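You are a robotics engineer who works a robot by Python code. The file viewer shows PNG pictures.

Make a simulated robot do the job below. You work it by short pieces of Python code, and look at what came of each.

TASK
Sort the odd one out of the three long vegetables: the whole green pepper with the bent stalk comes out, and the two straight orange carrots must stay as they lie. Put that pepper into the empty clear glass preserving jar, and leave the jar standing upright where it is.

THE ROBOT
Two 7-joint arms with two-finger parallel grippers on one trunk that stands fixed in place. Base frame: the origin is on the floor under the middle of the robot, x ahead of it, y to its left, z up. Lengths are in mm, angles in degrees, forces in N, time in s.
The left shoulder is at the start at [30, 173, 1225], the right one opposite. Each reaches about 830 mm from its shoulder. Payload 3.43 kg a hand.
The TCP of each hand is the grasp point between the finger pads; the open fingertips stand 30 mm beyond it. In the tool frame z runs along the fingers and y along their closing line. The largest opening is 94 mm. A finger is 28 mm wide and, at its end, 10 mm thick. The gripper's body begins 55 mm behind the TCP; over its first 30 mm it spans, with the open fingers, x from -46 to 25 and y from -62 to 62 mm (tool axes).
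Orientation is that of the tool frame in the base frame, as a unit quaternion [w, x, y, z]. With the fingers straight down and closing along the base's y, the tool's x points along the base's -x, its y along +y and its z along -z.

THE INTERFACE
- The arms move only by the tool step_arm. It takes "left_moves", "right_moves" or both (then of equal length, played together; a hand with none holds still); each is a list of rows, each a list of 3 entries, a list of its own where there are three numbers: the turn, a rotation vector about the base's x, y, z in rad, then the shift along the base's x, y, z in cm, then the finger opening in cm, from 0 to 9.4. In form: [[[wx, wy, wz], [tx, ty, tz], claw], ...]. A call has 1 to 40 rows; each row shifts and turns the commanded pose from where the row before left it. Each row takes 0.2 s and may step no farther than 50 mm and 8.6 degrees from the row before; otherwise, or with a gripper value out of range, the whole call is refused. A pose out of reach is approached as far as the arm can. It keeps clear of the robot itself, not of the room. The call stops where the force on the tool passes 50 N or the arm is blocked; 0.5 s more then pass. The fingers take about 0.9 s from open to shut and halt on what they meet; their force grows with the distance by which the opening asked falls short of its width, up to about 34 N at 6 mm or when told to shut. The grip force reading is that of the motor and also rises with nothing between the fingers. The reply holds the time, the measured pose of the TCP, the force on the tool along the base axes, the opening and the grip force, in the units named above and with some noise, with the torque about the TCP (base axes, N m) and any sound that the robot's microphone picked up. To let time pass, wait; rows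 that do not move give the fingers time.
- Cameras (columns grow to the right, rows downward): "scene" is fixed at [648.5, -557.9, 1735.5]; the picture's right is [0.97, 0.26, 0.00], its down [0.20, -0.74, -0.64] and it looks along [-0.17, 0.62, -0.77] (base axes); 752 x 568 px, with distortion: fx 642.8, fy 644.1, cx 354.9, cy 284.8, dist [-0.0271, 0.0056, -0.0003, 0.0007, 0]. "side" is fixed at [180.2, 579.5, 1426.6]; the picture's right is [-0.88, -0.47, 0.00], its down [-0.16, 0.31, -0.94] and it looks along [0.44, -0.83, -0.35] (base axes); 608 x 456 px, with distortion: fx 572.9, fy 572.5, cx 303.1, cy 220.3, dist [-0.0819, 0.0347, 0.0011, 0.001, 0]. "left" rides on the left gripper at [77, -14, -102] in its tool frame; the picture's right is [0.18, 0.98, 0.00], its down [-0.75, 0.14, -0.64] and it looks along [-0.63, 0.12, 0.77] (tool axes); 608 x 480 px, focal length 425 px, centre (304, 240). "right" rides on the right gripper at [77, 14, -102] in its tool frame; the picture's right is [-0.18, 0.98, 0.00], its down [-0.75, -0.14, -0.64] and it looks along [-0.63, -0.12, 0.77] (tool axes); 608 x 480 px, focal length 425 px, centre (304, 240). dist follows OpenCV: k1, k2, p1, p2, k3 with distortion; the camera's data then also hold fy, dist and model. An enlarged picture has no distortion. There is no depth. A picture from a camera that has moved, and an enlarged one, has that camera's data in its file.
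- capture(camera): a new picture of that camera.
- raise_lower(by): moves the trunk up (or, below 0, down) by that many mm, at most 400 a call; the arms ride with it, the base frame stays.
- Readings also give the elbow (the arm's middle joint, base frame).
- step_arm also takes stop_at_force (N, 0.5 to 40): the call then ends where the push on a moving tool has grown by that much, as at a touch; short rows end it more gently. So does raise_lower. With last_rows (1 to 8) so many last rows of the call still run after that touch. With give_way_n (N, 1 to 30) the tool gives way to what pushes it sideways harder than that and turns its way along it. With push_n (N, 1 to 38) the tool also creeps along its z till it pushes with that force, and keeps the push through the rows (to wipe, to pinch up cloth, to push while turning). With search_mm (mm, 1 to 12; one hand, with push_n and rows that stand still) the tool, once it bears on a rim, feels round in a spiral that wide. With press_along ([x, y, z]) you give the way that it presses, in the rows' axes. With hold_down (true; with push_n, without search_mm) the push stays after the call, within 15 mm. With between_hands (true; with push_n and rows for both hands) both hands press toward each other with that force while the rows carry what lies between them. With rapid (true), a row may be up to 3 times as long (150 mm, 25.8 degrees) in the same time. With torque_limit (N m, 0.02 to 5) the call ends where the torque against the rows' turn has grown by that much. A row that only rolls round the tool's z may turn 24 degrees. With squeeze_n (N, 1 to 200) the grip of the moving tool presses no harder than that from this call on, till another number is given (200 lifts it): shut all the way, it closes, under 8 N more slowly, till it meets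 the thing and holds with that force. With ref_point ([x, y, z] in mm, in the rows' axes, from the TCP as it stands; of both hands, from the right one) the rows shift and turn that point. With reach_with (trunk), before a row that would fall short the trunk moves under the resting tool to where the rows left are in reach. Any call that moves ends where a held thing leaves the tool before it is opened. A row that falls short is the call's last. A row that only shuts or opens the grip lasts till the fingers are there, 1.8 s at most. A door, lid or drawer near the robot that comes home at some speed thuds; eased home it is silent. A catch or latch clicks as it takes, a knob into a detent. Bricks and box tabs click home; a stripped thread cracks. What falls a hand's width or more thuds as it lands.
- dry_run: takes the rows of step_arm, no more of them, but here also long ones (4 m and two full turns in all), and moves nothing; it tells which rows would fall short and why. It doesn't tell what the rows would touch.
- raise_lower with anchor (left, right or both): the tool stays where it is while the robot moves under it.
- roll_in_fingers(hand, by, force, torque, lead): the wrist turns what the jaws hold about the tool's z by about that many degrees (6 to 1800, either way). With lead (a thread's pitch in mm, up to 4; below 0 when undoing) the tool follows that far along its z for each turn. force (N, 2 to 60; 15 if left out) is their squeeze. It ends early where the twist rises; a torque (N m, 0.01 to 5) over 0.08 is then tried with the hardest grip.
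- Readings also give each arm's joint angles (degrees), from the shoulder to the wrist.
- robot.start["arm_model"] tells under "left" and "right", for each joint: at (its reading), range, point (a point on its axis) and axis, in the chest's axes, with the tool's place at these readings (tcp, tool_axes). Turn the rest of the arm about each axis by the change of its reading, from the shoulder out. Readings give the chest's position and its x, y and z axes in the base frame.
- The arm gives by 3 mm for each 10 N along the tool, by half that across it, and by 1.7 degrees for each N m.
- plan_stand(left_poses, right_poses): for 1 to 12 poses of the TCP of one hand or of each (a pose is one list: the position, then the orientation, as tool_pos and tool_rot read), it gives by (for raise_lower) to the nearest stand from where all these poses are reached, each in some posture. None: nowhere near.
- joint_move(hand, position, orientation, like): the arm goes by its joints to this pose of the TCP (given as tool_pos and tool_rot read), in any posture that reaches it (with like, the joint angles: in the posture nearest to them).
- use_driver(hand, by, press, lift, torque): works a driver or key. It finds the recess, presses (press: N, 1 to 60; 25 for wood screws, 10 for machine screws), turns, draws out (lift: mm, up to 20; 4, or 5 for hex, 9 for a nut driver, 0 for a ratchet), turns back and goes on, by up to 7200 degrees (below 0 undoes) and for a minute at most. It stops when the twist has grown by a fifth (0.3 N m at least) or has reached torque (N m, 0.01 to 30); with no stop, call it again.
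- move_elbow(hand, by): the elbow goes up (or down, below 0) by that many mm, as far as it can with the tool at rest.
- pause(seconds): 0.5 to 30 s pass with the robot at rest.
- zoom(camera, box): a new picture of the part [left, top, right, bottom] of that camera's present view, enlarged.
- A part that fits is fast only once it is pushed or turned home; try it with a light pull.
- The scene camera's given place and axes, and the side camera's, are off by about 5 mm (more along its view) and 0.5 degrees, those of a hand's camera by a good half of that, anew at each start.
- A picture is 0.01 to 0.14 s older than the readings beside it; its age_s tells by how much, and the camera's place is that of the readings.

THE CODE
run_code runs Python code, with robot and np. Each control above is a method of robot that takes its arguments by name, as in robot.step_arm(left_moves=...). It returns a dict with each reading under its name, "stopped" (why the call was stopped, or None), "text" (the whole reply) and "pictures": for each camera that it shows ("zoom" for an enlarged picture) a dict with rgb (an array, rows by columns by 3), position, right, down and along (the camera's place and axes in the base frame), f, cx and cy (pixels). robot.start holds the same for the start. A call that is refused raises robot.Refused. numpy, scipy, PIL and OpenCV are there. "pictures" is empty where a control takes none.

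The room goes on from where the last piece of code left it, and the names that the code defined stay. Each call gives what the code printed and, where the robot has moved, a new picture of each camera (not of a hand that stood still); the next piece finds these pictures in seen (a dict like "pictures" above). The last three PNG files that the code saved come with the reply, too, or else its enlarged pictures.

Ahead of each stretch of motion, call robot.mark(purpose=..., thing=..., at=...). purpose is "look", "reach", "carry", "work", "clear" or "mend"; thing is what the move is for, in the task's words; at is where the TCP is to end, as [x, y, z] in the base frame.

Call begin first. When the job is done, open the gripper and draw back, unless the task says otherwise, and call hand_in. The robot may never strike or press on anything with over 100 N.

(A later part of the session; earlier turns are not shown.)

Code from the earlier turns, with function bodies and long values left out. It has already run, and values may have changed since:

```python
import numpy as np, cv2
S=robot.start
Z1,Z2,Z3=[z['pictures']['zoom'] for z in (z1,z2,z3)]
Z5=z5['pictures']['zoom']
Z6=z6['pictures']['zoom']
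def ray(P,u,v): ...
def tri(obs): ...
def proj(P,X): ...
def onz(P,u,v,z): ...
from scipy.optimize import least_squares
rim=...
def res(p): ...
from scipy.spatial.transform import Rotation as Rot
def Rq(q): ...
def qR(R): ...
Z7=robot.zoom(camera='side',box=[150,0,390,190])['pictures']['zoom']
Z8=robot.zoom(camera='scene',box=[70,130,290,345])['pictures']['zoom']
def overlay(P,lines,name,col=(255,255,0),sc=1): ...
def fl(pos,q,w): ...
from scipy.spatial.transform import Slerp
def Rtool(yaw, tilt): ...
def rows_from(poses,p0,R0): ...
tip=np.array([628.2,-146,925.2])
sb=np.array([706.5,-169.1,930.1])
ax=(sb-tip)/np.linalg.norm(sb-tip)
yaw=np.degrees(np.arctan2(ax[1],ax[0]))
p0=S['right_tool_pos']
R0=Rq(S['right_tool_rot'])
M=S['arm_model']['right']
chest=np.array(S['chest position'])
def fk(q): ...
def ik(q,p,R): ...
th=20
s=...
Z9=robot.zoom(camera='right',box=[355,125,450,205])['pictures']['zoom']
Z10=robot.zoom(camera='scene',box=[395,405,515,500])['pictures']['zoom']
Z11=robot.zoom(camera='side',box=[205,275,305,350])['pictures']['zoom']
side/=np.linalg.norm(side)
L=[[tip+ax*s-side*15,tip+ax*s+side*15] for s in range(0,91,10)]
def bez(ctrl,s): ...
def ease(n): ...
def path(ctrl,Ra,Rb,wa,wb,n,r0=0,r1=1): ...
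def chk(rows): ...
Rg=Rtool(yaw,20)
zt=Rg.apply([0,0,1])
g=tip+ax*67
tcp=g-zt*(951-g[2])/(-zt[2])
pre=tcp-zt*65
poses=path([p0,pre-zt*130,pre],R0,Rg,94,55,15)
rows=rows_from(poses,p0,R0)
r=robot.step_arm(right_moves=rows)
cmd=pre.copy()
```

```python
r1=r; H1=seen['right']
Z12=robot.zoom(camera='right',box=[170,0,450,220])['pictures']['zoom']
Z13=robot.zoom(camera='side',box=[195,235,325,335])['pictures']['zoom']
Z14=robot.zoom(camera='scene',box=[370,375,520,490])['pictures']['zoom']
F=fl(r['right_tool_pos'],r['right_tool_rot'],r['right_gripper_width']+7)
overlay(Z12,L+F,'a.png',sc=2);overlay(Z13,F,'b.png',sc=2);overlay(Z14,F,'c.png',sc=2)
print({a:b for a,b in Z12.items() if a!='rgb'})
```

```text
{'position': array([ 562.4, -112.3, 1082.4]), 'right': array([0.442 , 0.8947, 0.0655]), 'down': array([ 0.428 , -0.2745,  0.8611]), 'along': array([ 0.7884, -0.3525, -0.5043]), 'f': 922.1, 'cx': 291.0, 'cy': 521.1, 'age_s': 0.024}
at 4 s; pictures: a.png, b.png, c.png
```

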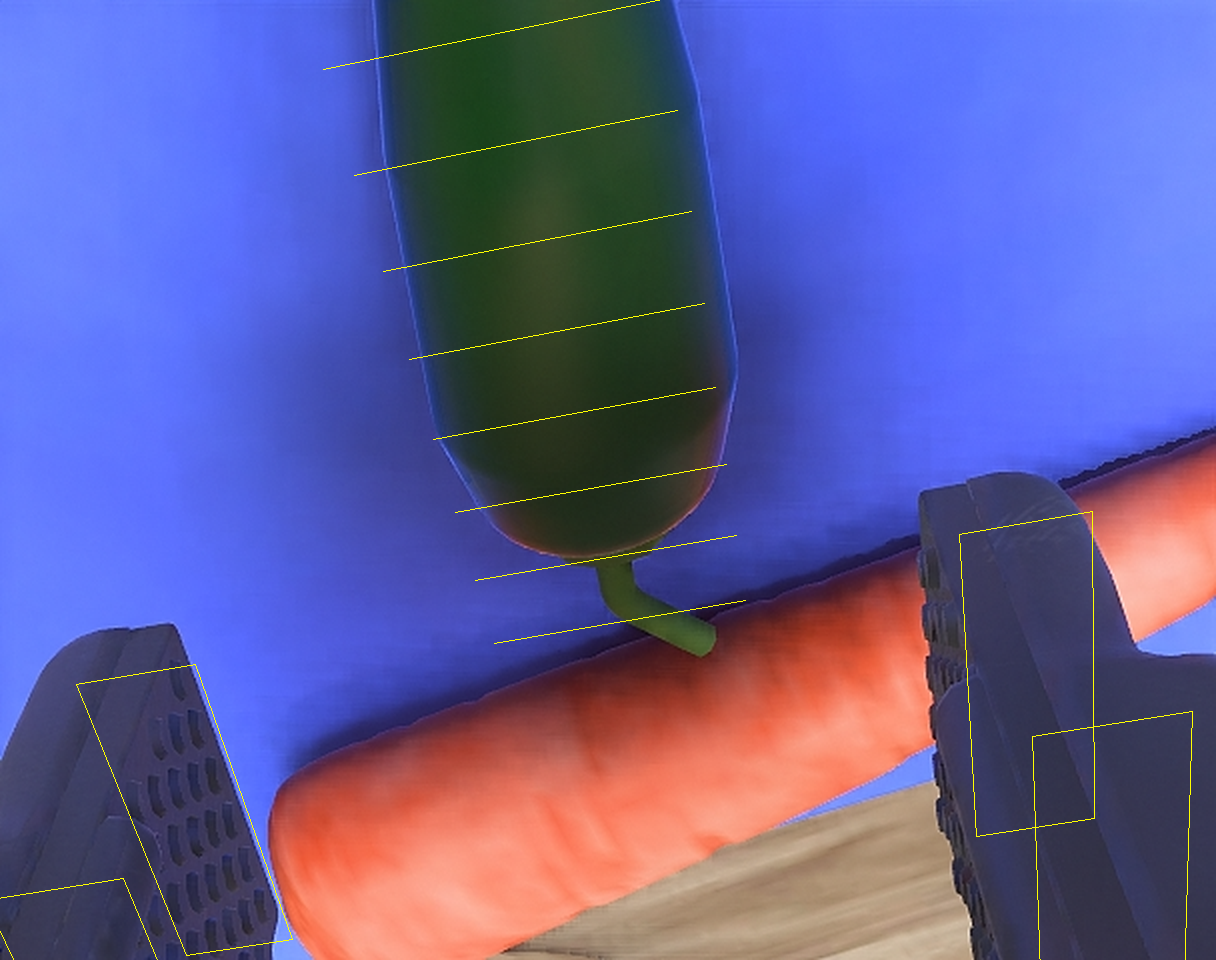

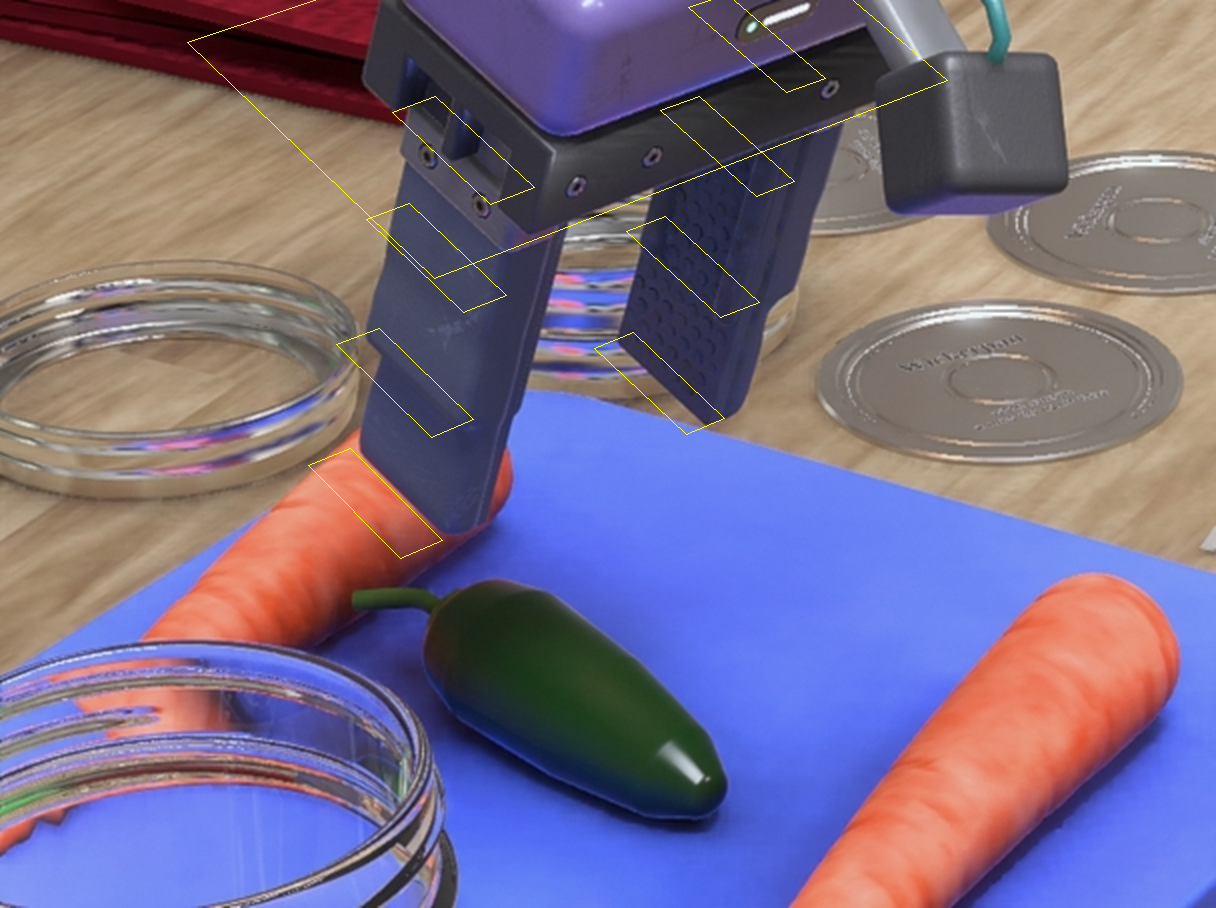

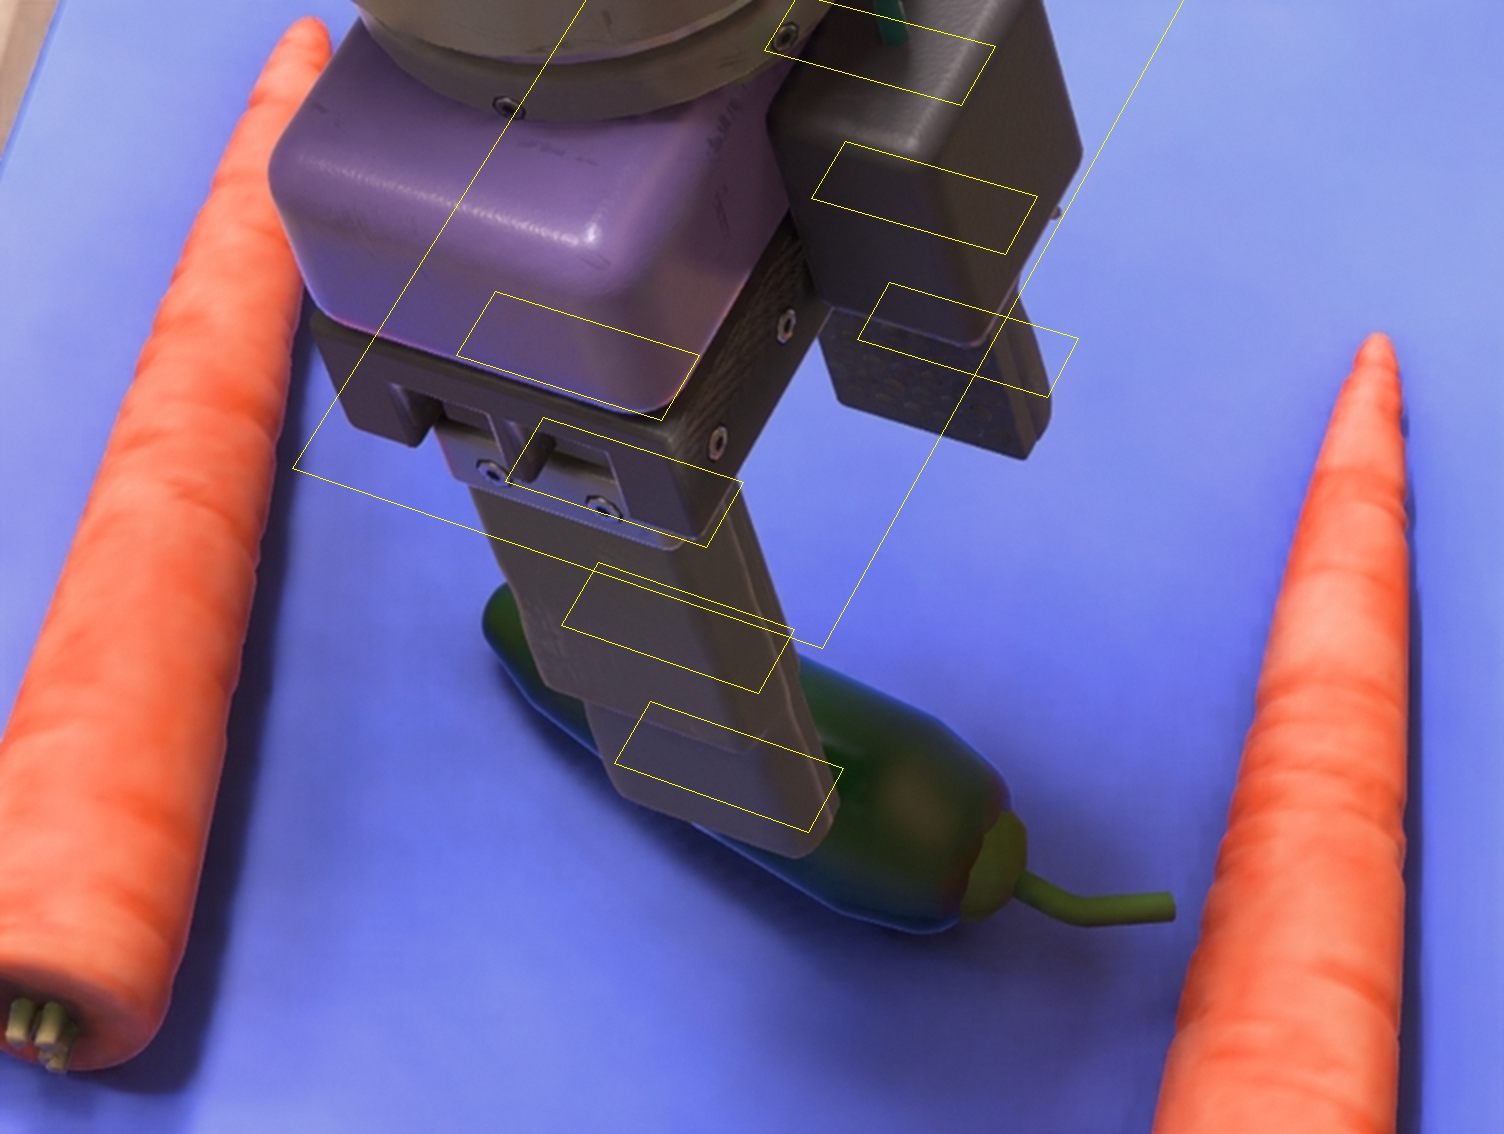

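```python
cams=['scene','side','right','left']
def corr(P,c):
    B=np.array([P['right'],P['down'],P['along']]).T
    B2=B@Rot.from_rotvec(np.radians(c[3:])).as_matrix()
    Q=dict(P);Q['position']=P['position']+B@c[:3];Q['right'],Q['down'],Q['along']=B2.T
    return Q
SP=S['pictures']
hs={'r0':(S['right_tool_pos'],S['right_tool_rot'],94),'l0':(S['left_tool_pos'],S['left_tool_rot'],94),'r1':(r1['right_tool_pos'],r1['right_tool_rot'],54)}
fo=[('right',Z12,'r1',14,-1,175/2,624/2),('right',Z12,'r1',-14,-1,278/2,915/2),('right',Z12,'r1',14,1,920/2,492/2),
('right',SP['right'],'r0',14,-1,152,154.5),('right',SP['right'],'r0',-14,-1,181.5,218.5),('right',SP['right'],'r0',14,1,447.5,102.5),('right',SP['right'],'r0',-14,1,445.5,176),
('side',Z13,'r1',-14,-1,619/2,338/2),('side',Z13,'r1',14,-1,708/2,425/2),('side',Z13,'r1',14,1,488/2,522/2),
('scene',Z14,'r1',14,1,836/2,403/2),('scene',Z14,'r1',-14,1,1026/2,460/2),('scene',Z14,'r1',-14,-1,840/2,800/2),
('scene',Z8,'r0',14,1,911/2,587/2),('scene',Z8,'r0',-14,1,1062/2,617/2),('scene',Z8,'r0',-14,-1,829/2,1055/2),
('side',Z7,'l0',-14,-1,650/2,694/2),('side',Z7,'l0',14,-1,768/2,708/2),('side',Z7,'l0',14,1,507/2,818/2),
('left',Z5,'l0',14,-1,148,177),('left',Z5,'l0',-14,-1,160,425),('left',SP['left'],'l0',14,1,441,164)]
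po={'send':[('scene',Z10,572,370),('side',Z11,165,158),('right',Z9,555/2,908/2),('right',Z12,711/2,641/2),('left',Z6,98,381)],
'bend':[('scene',Z10,512,373),('side',Z11,207,157),('right',Z9,511/2,830/2),('right',Z12,620/2,600/2),('left',Z6,78,356)],
'tip':[('scene',Z10,160,189),('side',Z11,404,289),('right',Z9,709/2,112/2),('left',Z6,108,176)],
'c1':[('scene',Z1,235,55),('side',Z2,354,277),('right',Z3,497,46),('left',Z6,333,100)],
'c2':[('scene',Z10,696,26),('right',H1,543,75.5)],
's1':[('scene',Z1,146,378),('right',Z3,105,127)],'s2':[('scene',Z1,531,500),('right',Z3,126,416)],
'lid':[('side',Z13,1000/2,378/2),('right',SP['right'],531/2,368/2)],'lid2':[('side',Z13,1162/2,219/2),('right',SP['right'],410/2,395/2)]}
names=list(po);rc={'4':'scene','2':'side','5':'left'}
def ba(x):
    C={c:x[6*i:6*i+6] for i,c in enumerate(cams)};dl=x[24];J=x[25:29];X=x[29:].reshape(-1,3);out=[]
    for c in cams:
        k=1 if c in('scene','side') else 0.6
        out+=list(C[c]/(k*np.array([3.5,3.5,6,.35,.35,.35])))
    def e(c,P,Xw,u,v,sig):
        o,d=ray(corr(P,C[c]),u,v);return list(np.cross(Xw-o,d)/sig)
    for c,P,h,fx,sg,u,v in fo:
        p,q,w=hs[h];out+=e(c,P,np.array(p)+Rq(q).apply([fx,sg*(w/2+dl),30]),u,v,0.8)
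    for n,Xw in zip(names,X):
        for c,P,u,v in po[n]: out+=e(c,P,Xw,u,v,0.8)
    for k,(P,pts) in rim.items():
        Pc=corr(P,C[rc[k]])
        for u,v in pts:
            o,d=ray(Pc,u,v);Y=o+d*(J[2]-o[2])/d[2];out.append((np.hypot(*(Y[:2]-J[:2]))-J[3])/1.5)
    return np.array(out)
x0=np.r_[np.zeros(24),3,s.x if hasattr(s,'x') else [607,45,1035,41],np.concatenate([tri([o[1:] for o in po[n]])[0] for n in names])]
B=least_squares(ba,x0,loss='soft_l1');x=B.x
CC={c:x[6*i:6*i+6] for i,c in enumerate(cams)}
for c in cams:print(c,CC[c].round(2))
print('gap',x[24],'jar',x[25:29].round(1));PT=dict(zip(names,x[29:].reshape(-1,3)))
for n in names:print(n,PT[n].round(1))
print('rms',np.sqrt(np.mean(B.fun[24:]**2)),np.abs(B.fun[24:]).max())
cz=lambda P,c:corr(P,CC[c])
print('widest',tri([(cz(Z12,'right'),(438+738)/4,(436+372)/4),(cz(Z9,'right'),(439+695)/4,(612+652)/4),(cz(Z10,'scene'),(372+428)/2,(374+256)/2)]))
print('w',np.linalg.norm(onz(cz(Z12,'right'),219,218,930)-onz(cz(Z12,'right'),369,186,930)))
```

```text
scene [-0.41 -1.83  0.79  0.26  0.12 -0.16]
side [-3.72  1.01 -0.18 -0.12 -0.12  0.21]
right [ 2.19  0.44  8.83 -0.04  0.08 -0.16]
left [ 2.02 -1.28  1.33 -0.01 -0.   -0.15]
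gap 1.057410525702644 jar [ 606.5   52.  1036.4   40.2]
send [ 726.6 -163.4  931.5]
bend [ 714.  -168.4  932.8]
tip [ 629.5 -141.7  925.3]
c1 [584.  -52.3 920.3]
c2 [745.4 -61.8 917.5]
s1 [ 583.2 -223.6  935.1]
s2 [ 743.3 -232.1  934.9]
lid [ 678.9 -349.8  910.3]
lid2 [ 685.  -444.6  910.6]
rms 0.3540979727166572 1.4258767002563566
widest (array([ 688.2, -160.5,  931.8]), [0.3, 0.6, 0.7])
w 30.850769844527363
at 4 s; pictures: none, as the robot has not moved
```

```python
wid=np.array([688.2,-160.5,931.8]);ax=(wid-PT['tip']);ax/=np.linalg.norm(ax)
Rprev=Rg;Rg=Rtool(-17.6,20);zt=Rg.apply([0,0,1]);g=wid+ax*5
tcp=g-zt*(952.5-g[2])/(-zt[2])-np.array([0.4,0.6,0.4])
poses=path([cmd,tcp-zt*30,tcp],Rprev,Rg,55,55,6,r1=0.6)
rows=rows_from(poses,cmd,Rprev)+[[[0,0,0],[0,0,0],0.0]];chk(rows);print(tcp)
robot.mark(purpose='reach',thing='green pepper',at=[float(a) for a in tcp])
r=robot.step_arm(right_moves=rows,squeeze_n=10);print(r['text']);cmd=tcp.copy();r2=r
Z15=robot.zoom(camera='side',box=[195,250,325,350])['pictures']['zoom']
Z16=robot.zoom(camera='scene',box=[380,390,530,505])['pictures']['zoom']
```

```text
rows 7 max mm 16.0 max deg 0.5
[ 685.53535001 -160.39598481  952.1       ]
t: 7.2
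left_tool_pos: [450.6, 152.9, 1330.1]
left_tool_rot: [0.0, 0.001, 1.0, 0.001]
left_force: [-0.9, -0.2, 0.5]
left_torque: [-0.04, 0.02, 0.01]
left_gripper_width: 94.0
left_finger_force: 0.1
left_joint angles: [-16.5, 19.2, 0.2, 79.1, -19.3, 87.9, 18.5]
left_elbow: [164.4, 233.5, 1514.3]
right_tool_pos: [687.0, -160.0, 953.3]
right_tool_rot: [0.172, 0.148, 0.974, -0.025]
right_force: [-0.5, -0.2, 0.7]
right_torque: [0.03, -0.01, -0.01]
right_gripper_width: 29.4
right_finger_force: 6.5
right_joint angles: [-3.1, 75.5, -6.7, 47.8, -29.6, 41.2, 36.4]
right_elbow: [348.8, -177.9, 1275.6]
right joints allow a turn about the tool's z of: [160.0, -220.0]
trunk travel left (down, up): [-341.0, 69.0]
chest position: [-0.0, 1.0, 1224.9]
chest axes: [[1.0, 0.0, 0.0], [0.0, 1.0, 0.0], [0.0, 0.0, 1.0]]
at 7 s; pictures: scene, right, side, 026_zoom.png, 027_zoom.png
```

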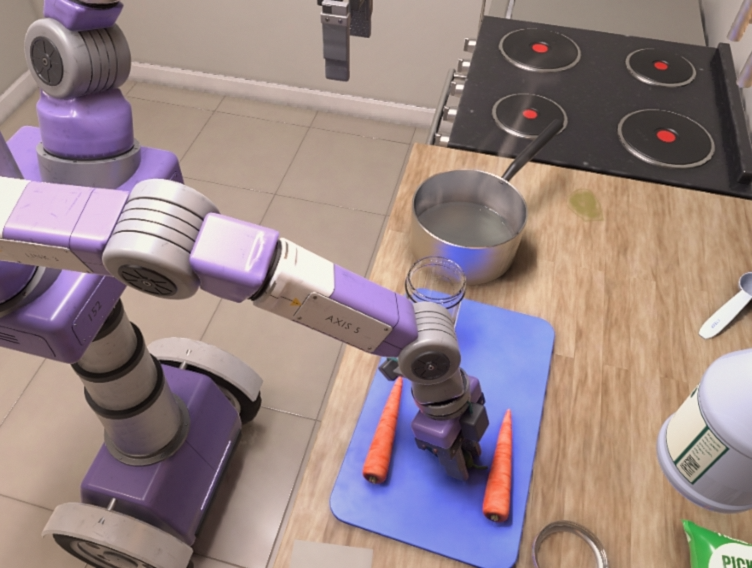

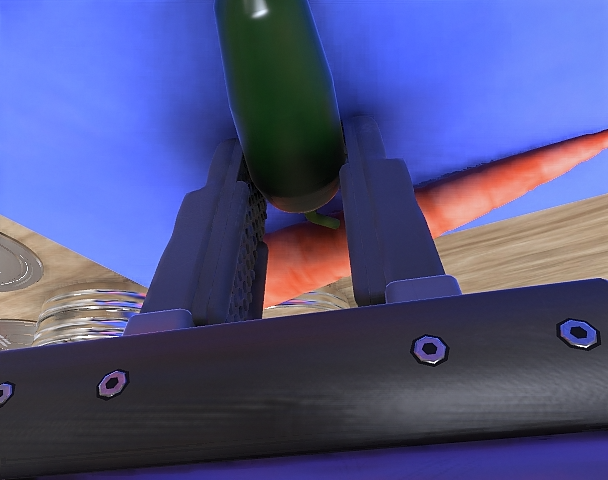

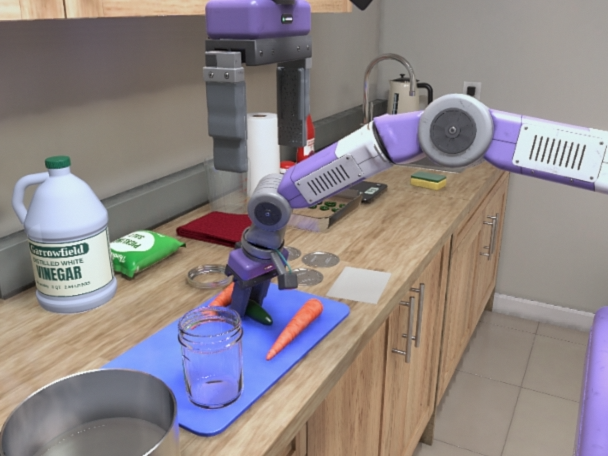

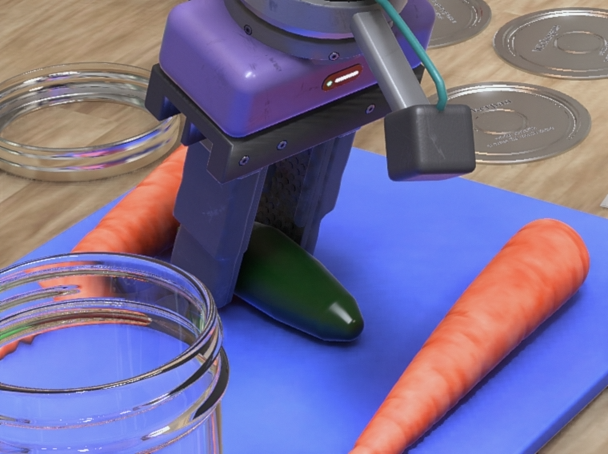

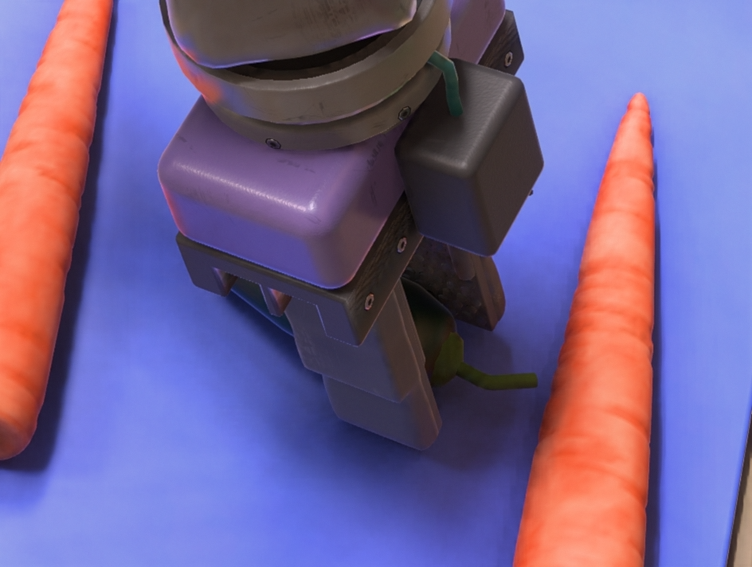

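```python
Rm=Rq(r2['right_tool_rot']);pm=np.array(r2['right_tool_pos'])
loc={k:Rm.inv().apply(v-pm) for k,v in dict(tip=PT['tip'],wid=wid,send=PT['send']).items()};print(loc)
jar=np.array([606.5,52,1036.5])
YJ=48;Rj=Rtool(YJ,85);u=np.array([np.cos(np.radians(YJ)),np.sin(np.radians(YJ)),0])
fin=jar+u*5-Rj.apply(loc['wid']);fin[2]=1054.5
above=fin+[0,0,68]
poses=path([cmd,cmd+[-12,4,120],above+[10,-45,45],above],Rg,Rj,0,0,20,r0=0.08,r1=0.97)
def dj(p,rad):
    a=np.hypot(*(p[:2]-jar[:2]))-45;b=p[2]-1038
    return round((np.hypot(max(a,0),max(b,0)) if max(a,b)>0 else max(a,b))-rad)
q=np.array(r2['right_joint angles'])
for p,R,w in poses:
    q=ik(q,p,R);t=p+R.apply(loc['tip']);c=p+R.apply([86,16,-113])
    print(p.round(),'tip',t.round(),dj(t,6),'cam',c.round(),dj(c,25),q.round())
c=fin+Rj.apply([86,16,-113]);print('fin',fin,c,dj(c,25))
rows=rows_from(poses,cmd,Rg);chk(rows)
print(robot.dry_run(right_moves=rows+[[[0,0,0],[0,0,-6.8],0]])['text'])
```

```text
{'tip': array([66.22390411,  0.35430559,  5.64699783]), 'wid': array([ 6.14073136, -0.16900535, 20.64468105]), 'send': array([-29.04772568,   8.47787117,  33.81305101])}
[ 685. -160.  954.] tip [ 628. -142.  926.] 144 cam [ 576. -109. 1031.] 94 [ -3.  75.  -7.  48. -30.  41.  37.]
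[ 685. -160.  960.] tip [ 627. -141.  932.] 143 cam [ 576. -109. 1037.] 93 [ -3.  74.  -7.  49. -30.  41.  37.]
[ 683. -159.  969.] tip [ 626. -140.  941.] 142 cam [ 574. -107. 1046.] 93 [ -4.  73.  -7.  51. -30.  41.  37.]
[ 681. -156.  982.] tip [ 624. -139.  953.] 141 cam [ 570. -107. 1057.] 95 [ -5.  70.  -7.  55. -30.  39.  37.]
[ 678. -152.  997.] tip [ 622. -137.  964.] 139 cam [ 560. -111. 1065.] 102 [ -5.  65.  -7.  63. -32.  32.  37.]
[ 674. -145. 1014.] tip [ 620. -133.  978.] 135 cam [ 548. -114. 1073.] 111 [ -6.  61.  -8.  71. -34.  24.  37.]
[ 669. -136. 1032.] tip [ 617. -127.  991.] 128 cam [ 536. -115. 1081.] 118 [ -7.  56.  -8.  78. -36.  15.  37.]
[ 663. -123. 1051.] tip [ 614. -118. 1005.] 119 cam [ 525. -116. 1087.] 125 [ -8.  53. -10.  85. -38.   6.  36.]
[ 656. -109. 1068.] tip [ 612. -106. 1019.] 107 cam [ 515. -114. 1091.] 129 [-10.  50. -12.  91. -40.  -3.  36.]
[ 648.  -92. 1085.] tip [ 609.  -91. 1031.] 93 cam [ 506. -110. 1093.] 131 [-13.  48. -15.  96. -41. -13.  34.]
[ 640.  -74. 1100.] tip [ 607.  -75. 1042.] 76 cam [ 500. -105. 1093.] 129 [-14.  47. -16.  99. -41. -22.  31.]
[ 632.  -55. 1112.] tip [ 604.  -57. 1052.] 60 cam [ 497.  -97. 1091.] 125 [-15.  46. -17. 102. -42. -30.  27.]
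[ 624.  -36. 1122.] tip [ 602.  -39. 1060.] 45 cam [ 495.  -89. 1087.] 118 [-15.  46. -17. 104. -43. -38.  24.]
[ 616.  -18. 1129.] tip [ 601.  -20. 1065.] 32 cam [ 496.  -79. 1082.] 109 [-15.  47. -16. 105. -44. -44.  21.]
[ 610.   -0. 1133.] tip [ 599.   -2. 1068.] 25 cam [ 498.  -68. 1076.] 98 [-15.  49. -15. 105. -45. -50.  18.]
[ 604.   15. 1134.] tip [ 598.   14. 1067.] 23 cam [ 500.  -58. 1068.] 87 [-15.  51. -15. 105. -46. -55.  16.]
[ 600.   27. 1131.] tip [ 598.   26. 1065.] 21 cam [ 503.  -50. 1059.] 77 [-14.  53. -14. 104. -47. -59.  14.]
[ 598.   35. 1127.] tip [ 597.   35. 1061.] 17 cam [ 506.  -43. 1051.] 70 [-14.  54. -14. 103. -48. -61.  12.]
[ 597.   40. 1124.] tip [ 596.   40. 1057.] 13 cam [ 504.  -39. 1048.] 67 [-14.  55. -14. 103. -47. -61.  12.]
[ 596.   41. 1122.] tip [ 596.   41. 1056.] 12 cam [ 504.  -38. 1047.] 66 [-14.  55. -14. 103. -47. -61.  11.]
fin [ 596.31675473   40.9429349  1054.5       ] [504.08700712 -37.57695224 978.67585489] 66
rows 20 max mm 24.7 max deg 7.9
every row is in reach
at 7 s; pictures: scene, side
```

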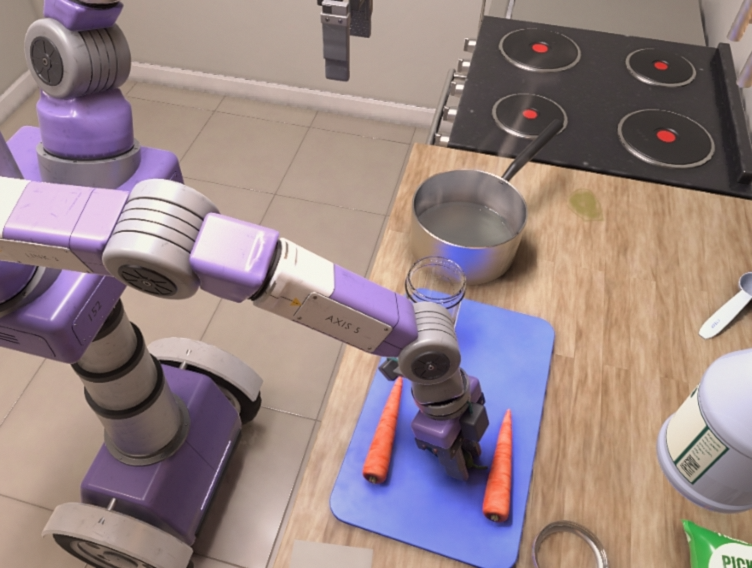

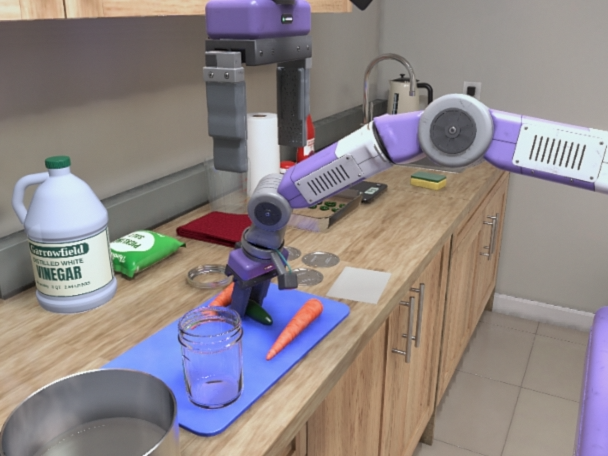

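```python
robot.mark(purpose='carry',thing='green pepper',at=[float(a) for a in fin])
r=robot.step_arm(right_moves=rows);print(r['text']);cmd=above.copy();r3=r
Z17=robot.zoom(camera='side',box=[130,215,310,375])['pictures']['zoom']
Z18=robot.zoom(camera='scene',box=[355,190,525,325])['pictures']['zoom']
H3=robot.capture(camera='right')['pictures']['right']
circ=lambda c,rad:[np.array(c)+[rad*np.cos(a),rad*np.sin(a),0] for a in np.linspace(0,2*np.pi,40)]
def ov(r):
    R=Rq(r['right_tool_rot']);p=np.array(r['right_tool_pos'])
    return fl(p,r['right_tool_rot'],r['right_gripper_width']+2)[:-1]+[circ(jar,40.2),[p+R.apply(loc[k]) for k in('tip','wid','send')]]
overlay(cz(Z17,'side'),ov(r),'a.png',sc=2);overlay(cz(Z18,'scene'),ov(r),'b.png',sc=2);overlay(cz(H3,'right'),ov(r),'c.png',sc=2)
```

```text
t: 11.5
left_tool_pos: [450.6, 152.9, 1330.1]
left_tool_rot: [0.0, 0.001, 1.0, 0.001]
left_force: [-0.5, -0.6, 0.1]
left_torque: [-0.02, -0.02, 0.05]
left_gripper_width: 94.0
left_finger_force: 0.1
left_joint angles: [-16.5, 19.2, 0.2, 79.1, -19.3, 87.9, 18.5]
left_elbow: [164.4, 233.5, 1514.3]
right_tool_pos: [595.7, 42.7, 1123.2]
right_tool_rot: [0.617, -0.299, 0.673, 0.276]
right_force: [-0.3, -0.6, -0.7]
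right_torque: [0.03, 0.0, 0.02]
right_gripper_width: 29.4
right_finger_force: 6.7
right_joint angles: [-14.4, 55.2, -13.3, 103.0, -46.6, -60.9, 11.4]
right_elbow: [306.3, -167.6, 1393.1]
right joints allow a turn about the tool's z of: [350.0, -260.0]
trunk travel left (down, up): [-341.0, 69.0]
chest position: [-0.0, 1.0, 1224.9]
chest axes: [[1.0, 0.0, 0.0], [0.0, 1.0, 0.0], [0.0, 0.0, 1.0]]
at 12 s; pictures: scene, right, side, a.png, b.png, c.png
```

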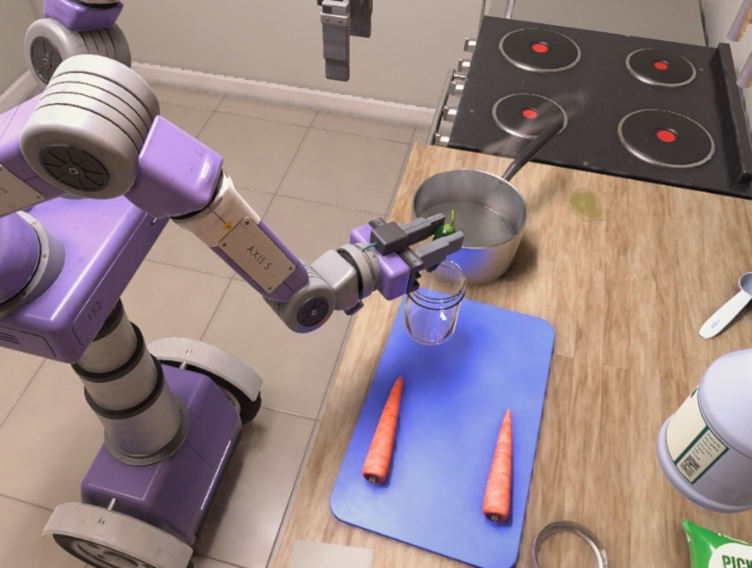

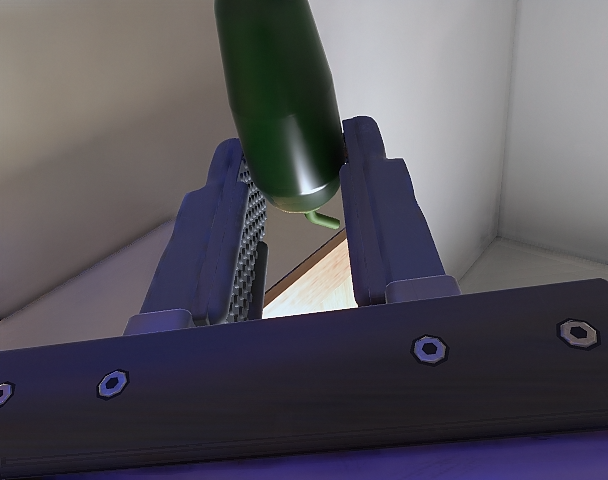

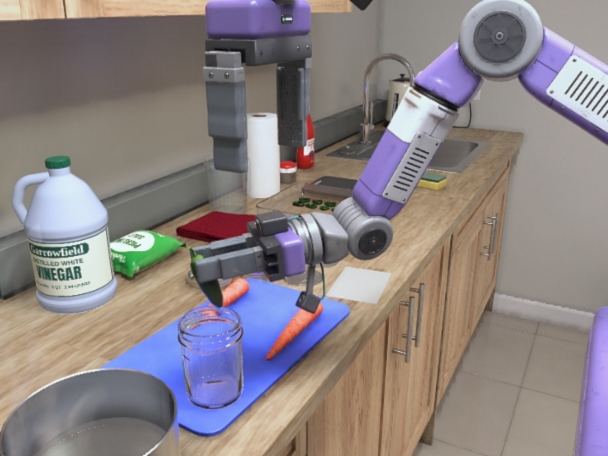

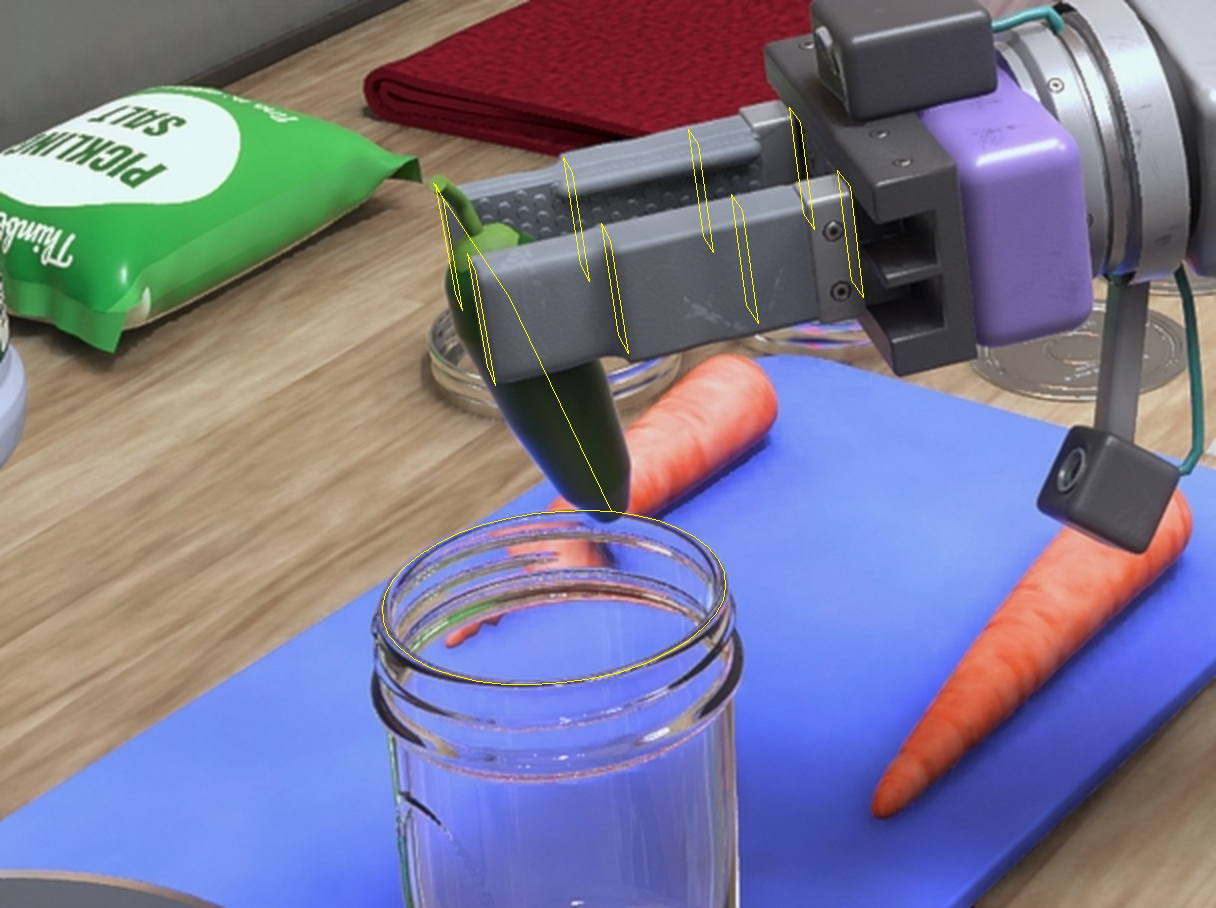

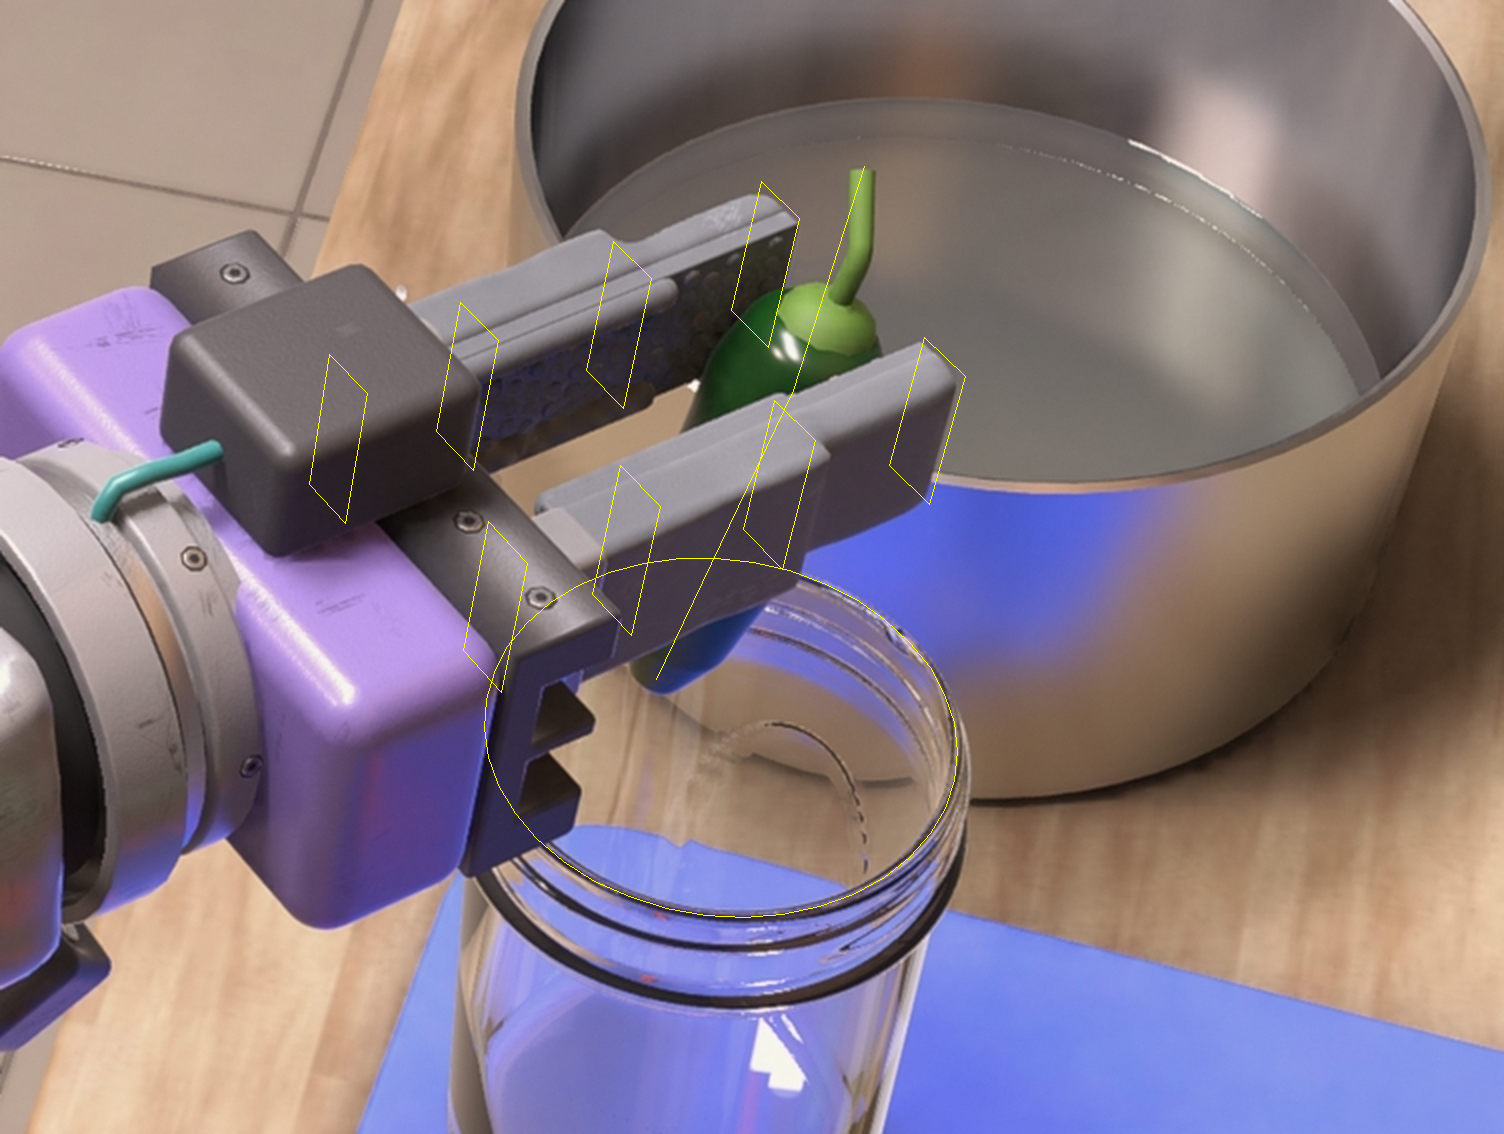

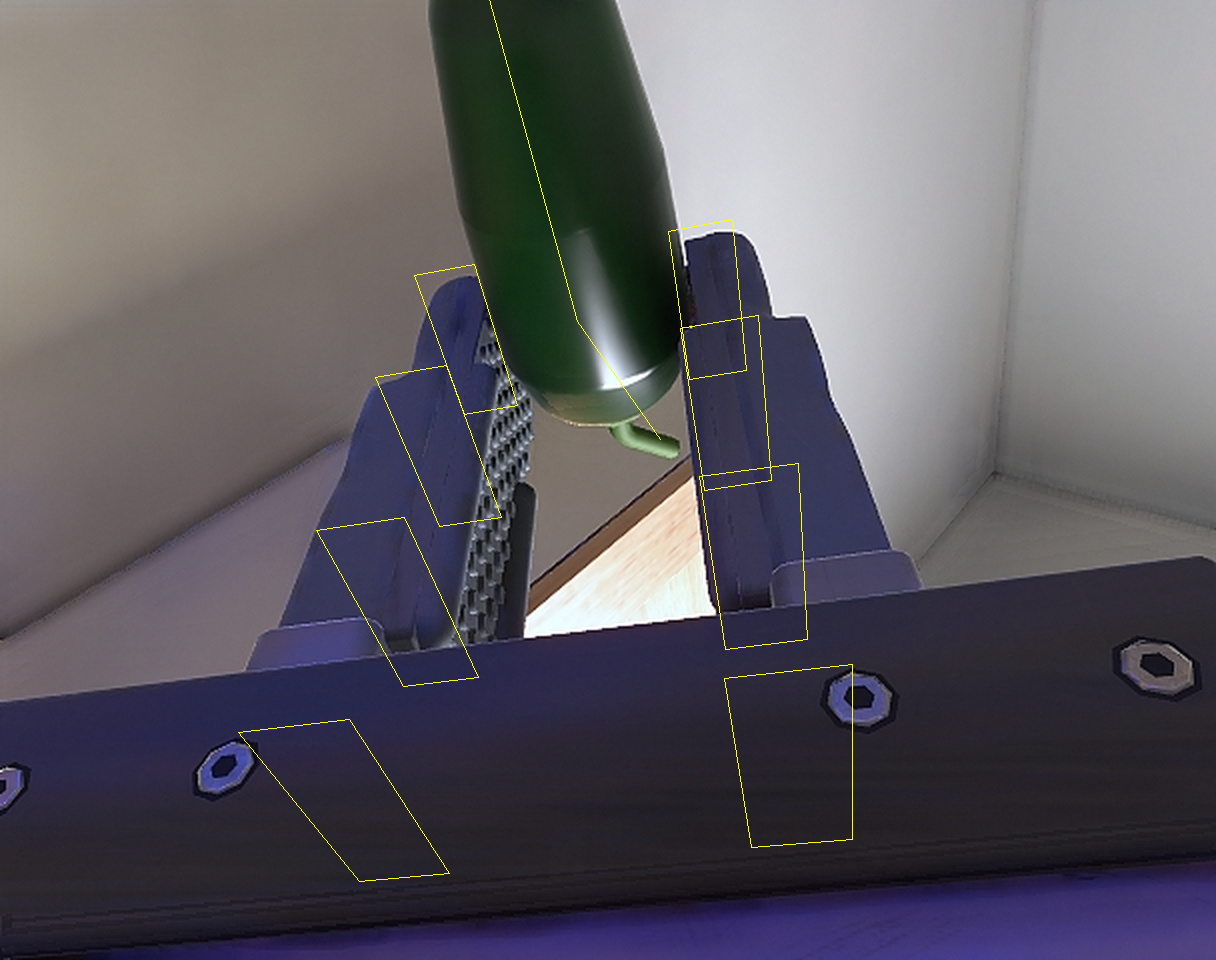

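```python
poses=path([cmd,fin],Rj,Rj,0,0,7)
rows=rows_from(poses,cmd,Rj);chk(rows)
robot.mark(purpose='carry',thing='green pepper',at=[float(a) for a in fin])
r=robot.step_arm(right_moves=rows);print(r['text']);cmd=fin.copy();r4=r
Z17=robot.zoom(camera='side',box=[130,260,330,420])['pictures']['zoom']
Z18=robot.zoom(camera='scene',box=[355,220,525,355])['pictures']['zoom']
```

```text
rows 7 max mm 15.1 max deg 0.0
t: 13.2
left_tool_pos: [450.6, 153.0, 1330.1]
left_tool_rot: [0.0, 0.001, 1.0, 0.001]
left_force: [0.3, -0.7, 0.3]
left_torque: [0.0, -0.01, 0.02]
left_gripper_width: 94.0
left_finger_force: 0.1
left_joint angles: [-16.5, 19.2, 0.2, 79.1, -19.3, 87.9, 18.5]
left_elbow: [163.4, 237.2, 1514.2]
right_tool_pos: [595.9, 39.6, 1054.6]
right_tool_rot: [0.618, -0.299, 0.673, 0.276]
right_force: [-0.2, -0.7, 0.3]
right_torque: [0.01, -0.02, 0.02]
right_gripper_width: 29.4
right_finger_force: 6.7
right_joint angles: [-10.7, 65.4, -12.6, 97.8, -46.1, -65.5, 7.8]
right_elbow: [333.6, -160.9, 1339.7]
right joints allow a turn about the tool's z of: [360.0, -240.0]
trunk travel left (down, up): [-341.0, 69.0]
chest position: [-0.0, 1.1, 1224.9]
chest axes: [[1.0, 0.0, 0.0], [0.0, 1.0, -0.0001], [0.0, 0.0001, 1.0]]
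at 13 s; pictures: scene, right, side, 037_zoom.png, 038_zoom.png
```

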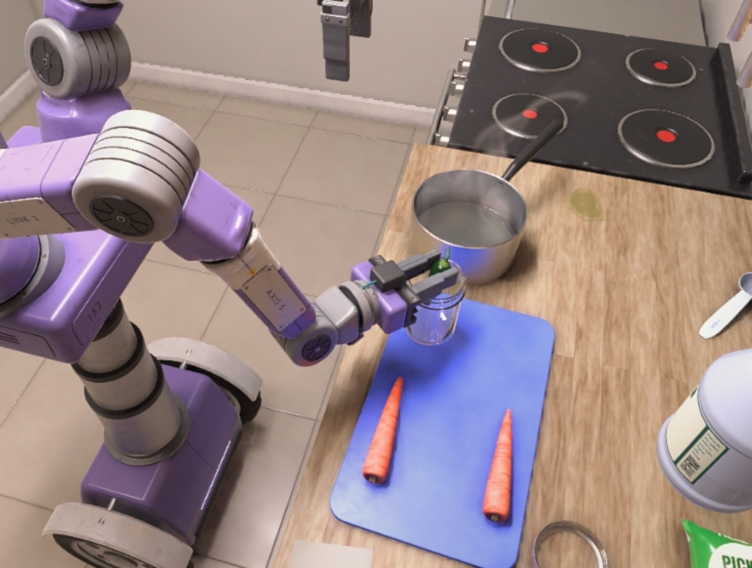

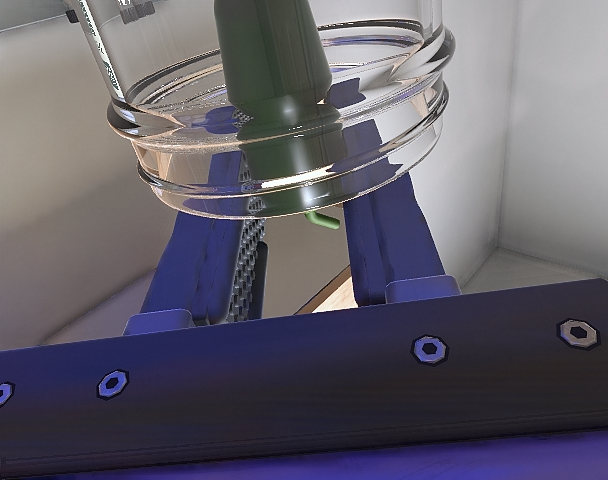

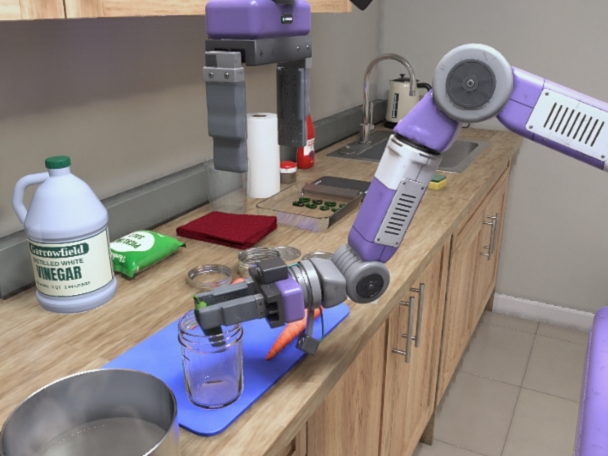

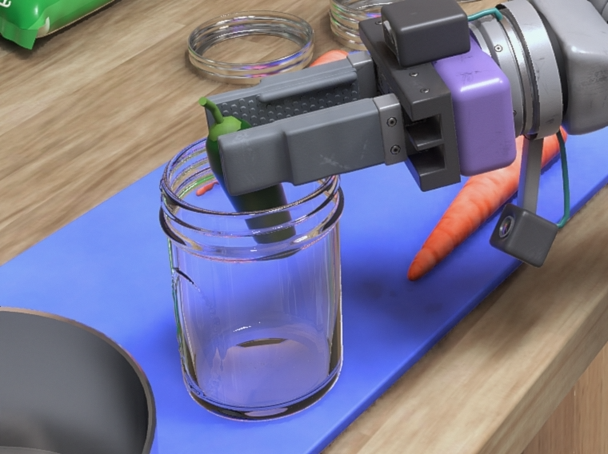

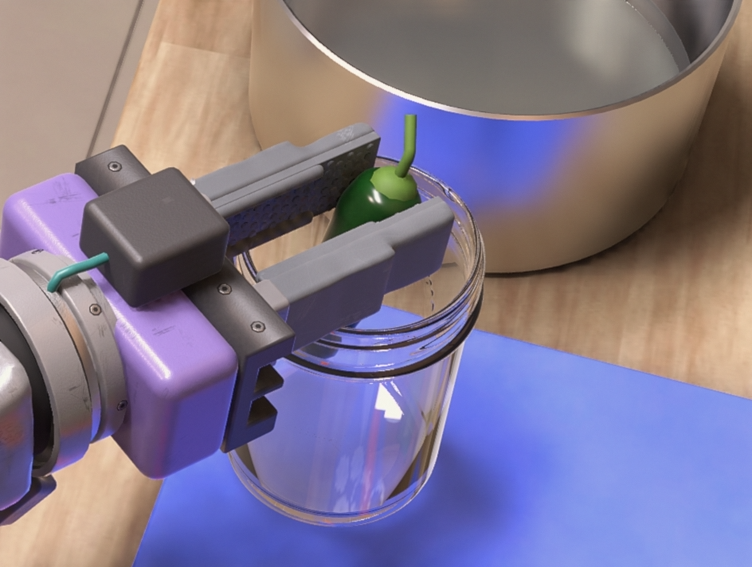

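```python
end=fin-u*95+[0,0,105]
poses=[(fin,Rj,42),(fin,Rj,42)]+path([fin,fin+[0,0,55]-u*10,end],Rj,Rj,42,80,8)
rows=rows_from(poses,cmd,Rj);chk(rows)
robot.mark(purpose='clear',thing='green pepper',at=[float(a) for a in end])
r=robot.step_arm(right_moves=rows);print(r['text']);cmd=end.copy()
Za=robot.zoom(camera='side',box=[160,260,340,420])['pictures']['zoom']
Zb=robot.zoom(camera='left',box=[130,60,270,200])['pictures']['zoom']
Zc=robot.zoom(camera='scene',box=[380,245,500,355])['pictures']['zoom']
```

```text
rows 10 max mm 27.9 max deg 0.0
t: 16.0
left_tool_pos: [450.5, 152.8, 1330.1]
left_tool_rot: [0.0, 0.001, 1.0, 0.001]
left_force: [0.3, -0.6, -0.9]
left_torque: [-0.01, 0.0, 0.0]
left_gripper_width: 94.0
left_finger_force: 0.0
left_joint angles: [-16.5, 19.2, 0.2, 79.2, -19.3, 87.7, 18.5]
left_elbow: [165.0, 238.4, 1515.1]
right_tool_pos: [532.4, -29.2, 1161.6]
right_tool_rot: [0.616, -0.301, 0.673, 0.276]
right_force: [-0.3, 0.3, -0.5]
right_torque: [-0.01, -0.03, 0.01]
right_gripper_width: 78.4
right_finger_force: 0.1
right_joint angles: [-11.1, 40.9, -17.5, 120.6, -54.3, -66.4, 10.1]
right_elbow: [264.1, -216.8, 1443.9]
right joints allow a turn about the tool's z of: [350.0, -260.0]
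trunk travel left (down, up): [-341.0, 69.0]
chest position: [0.7, 0.5, 1225.7]
chest axes: [[1.0, 0.0, 0.0001], [0.0, 1.0, 0.0], [-0.0001, 0.0, 1.0]]
at 16 s; pictures: scene, right, side, 041_zoom.png, 042_zoom.png, 043_zoom.png
```

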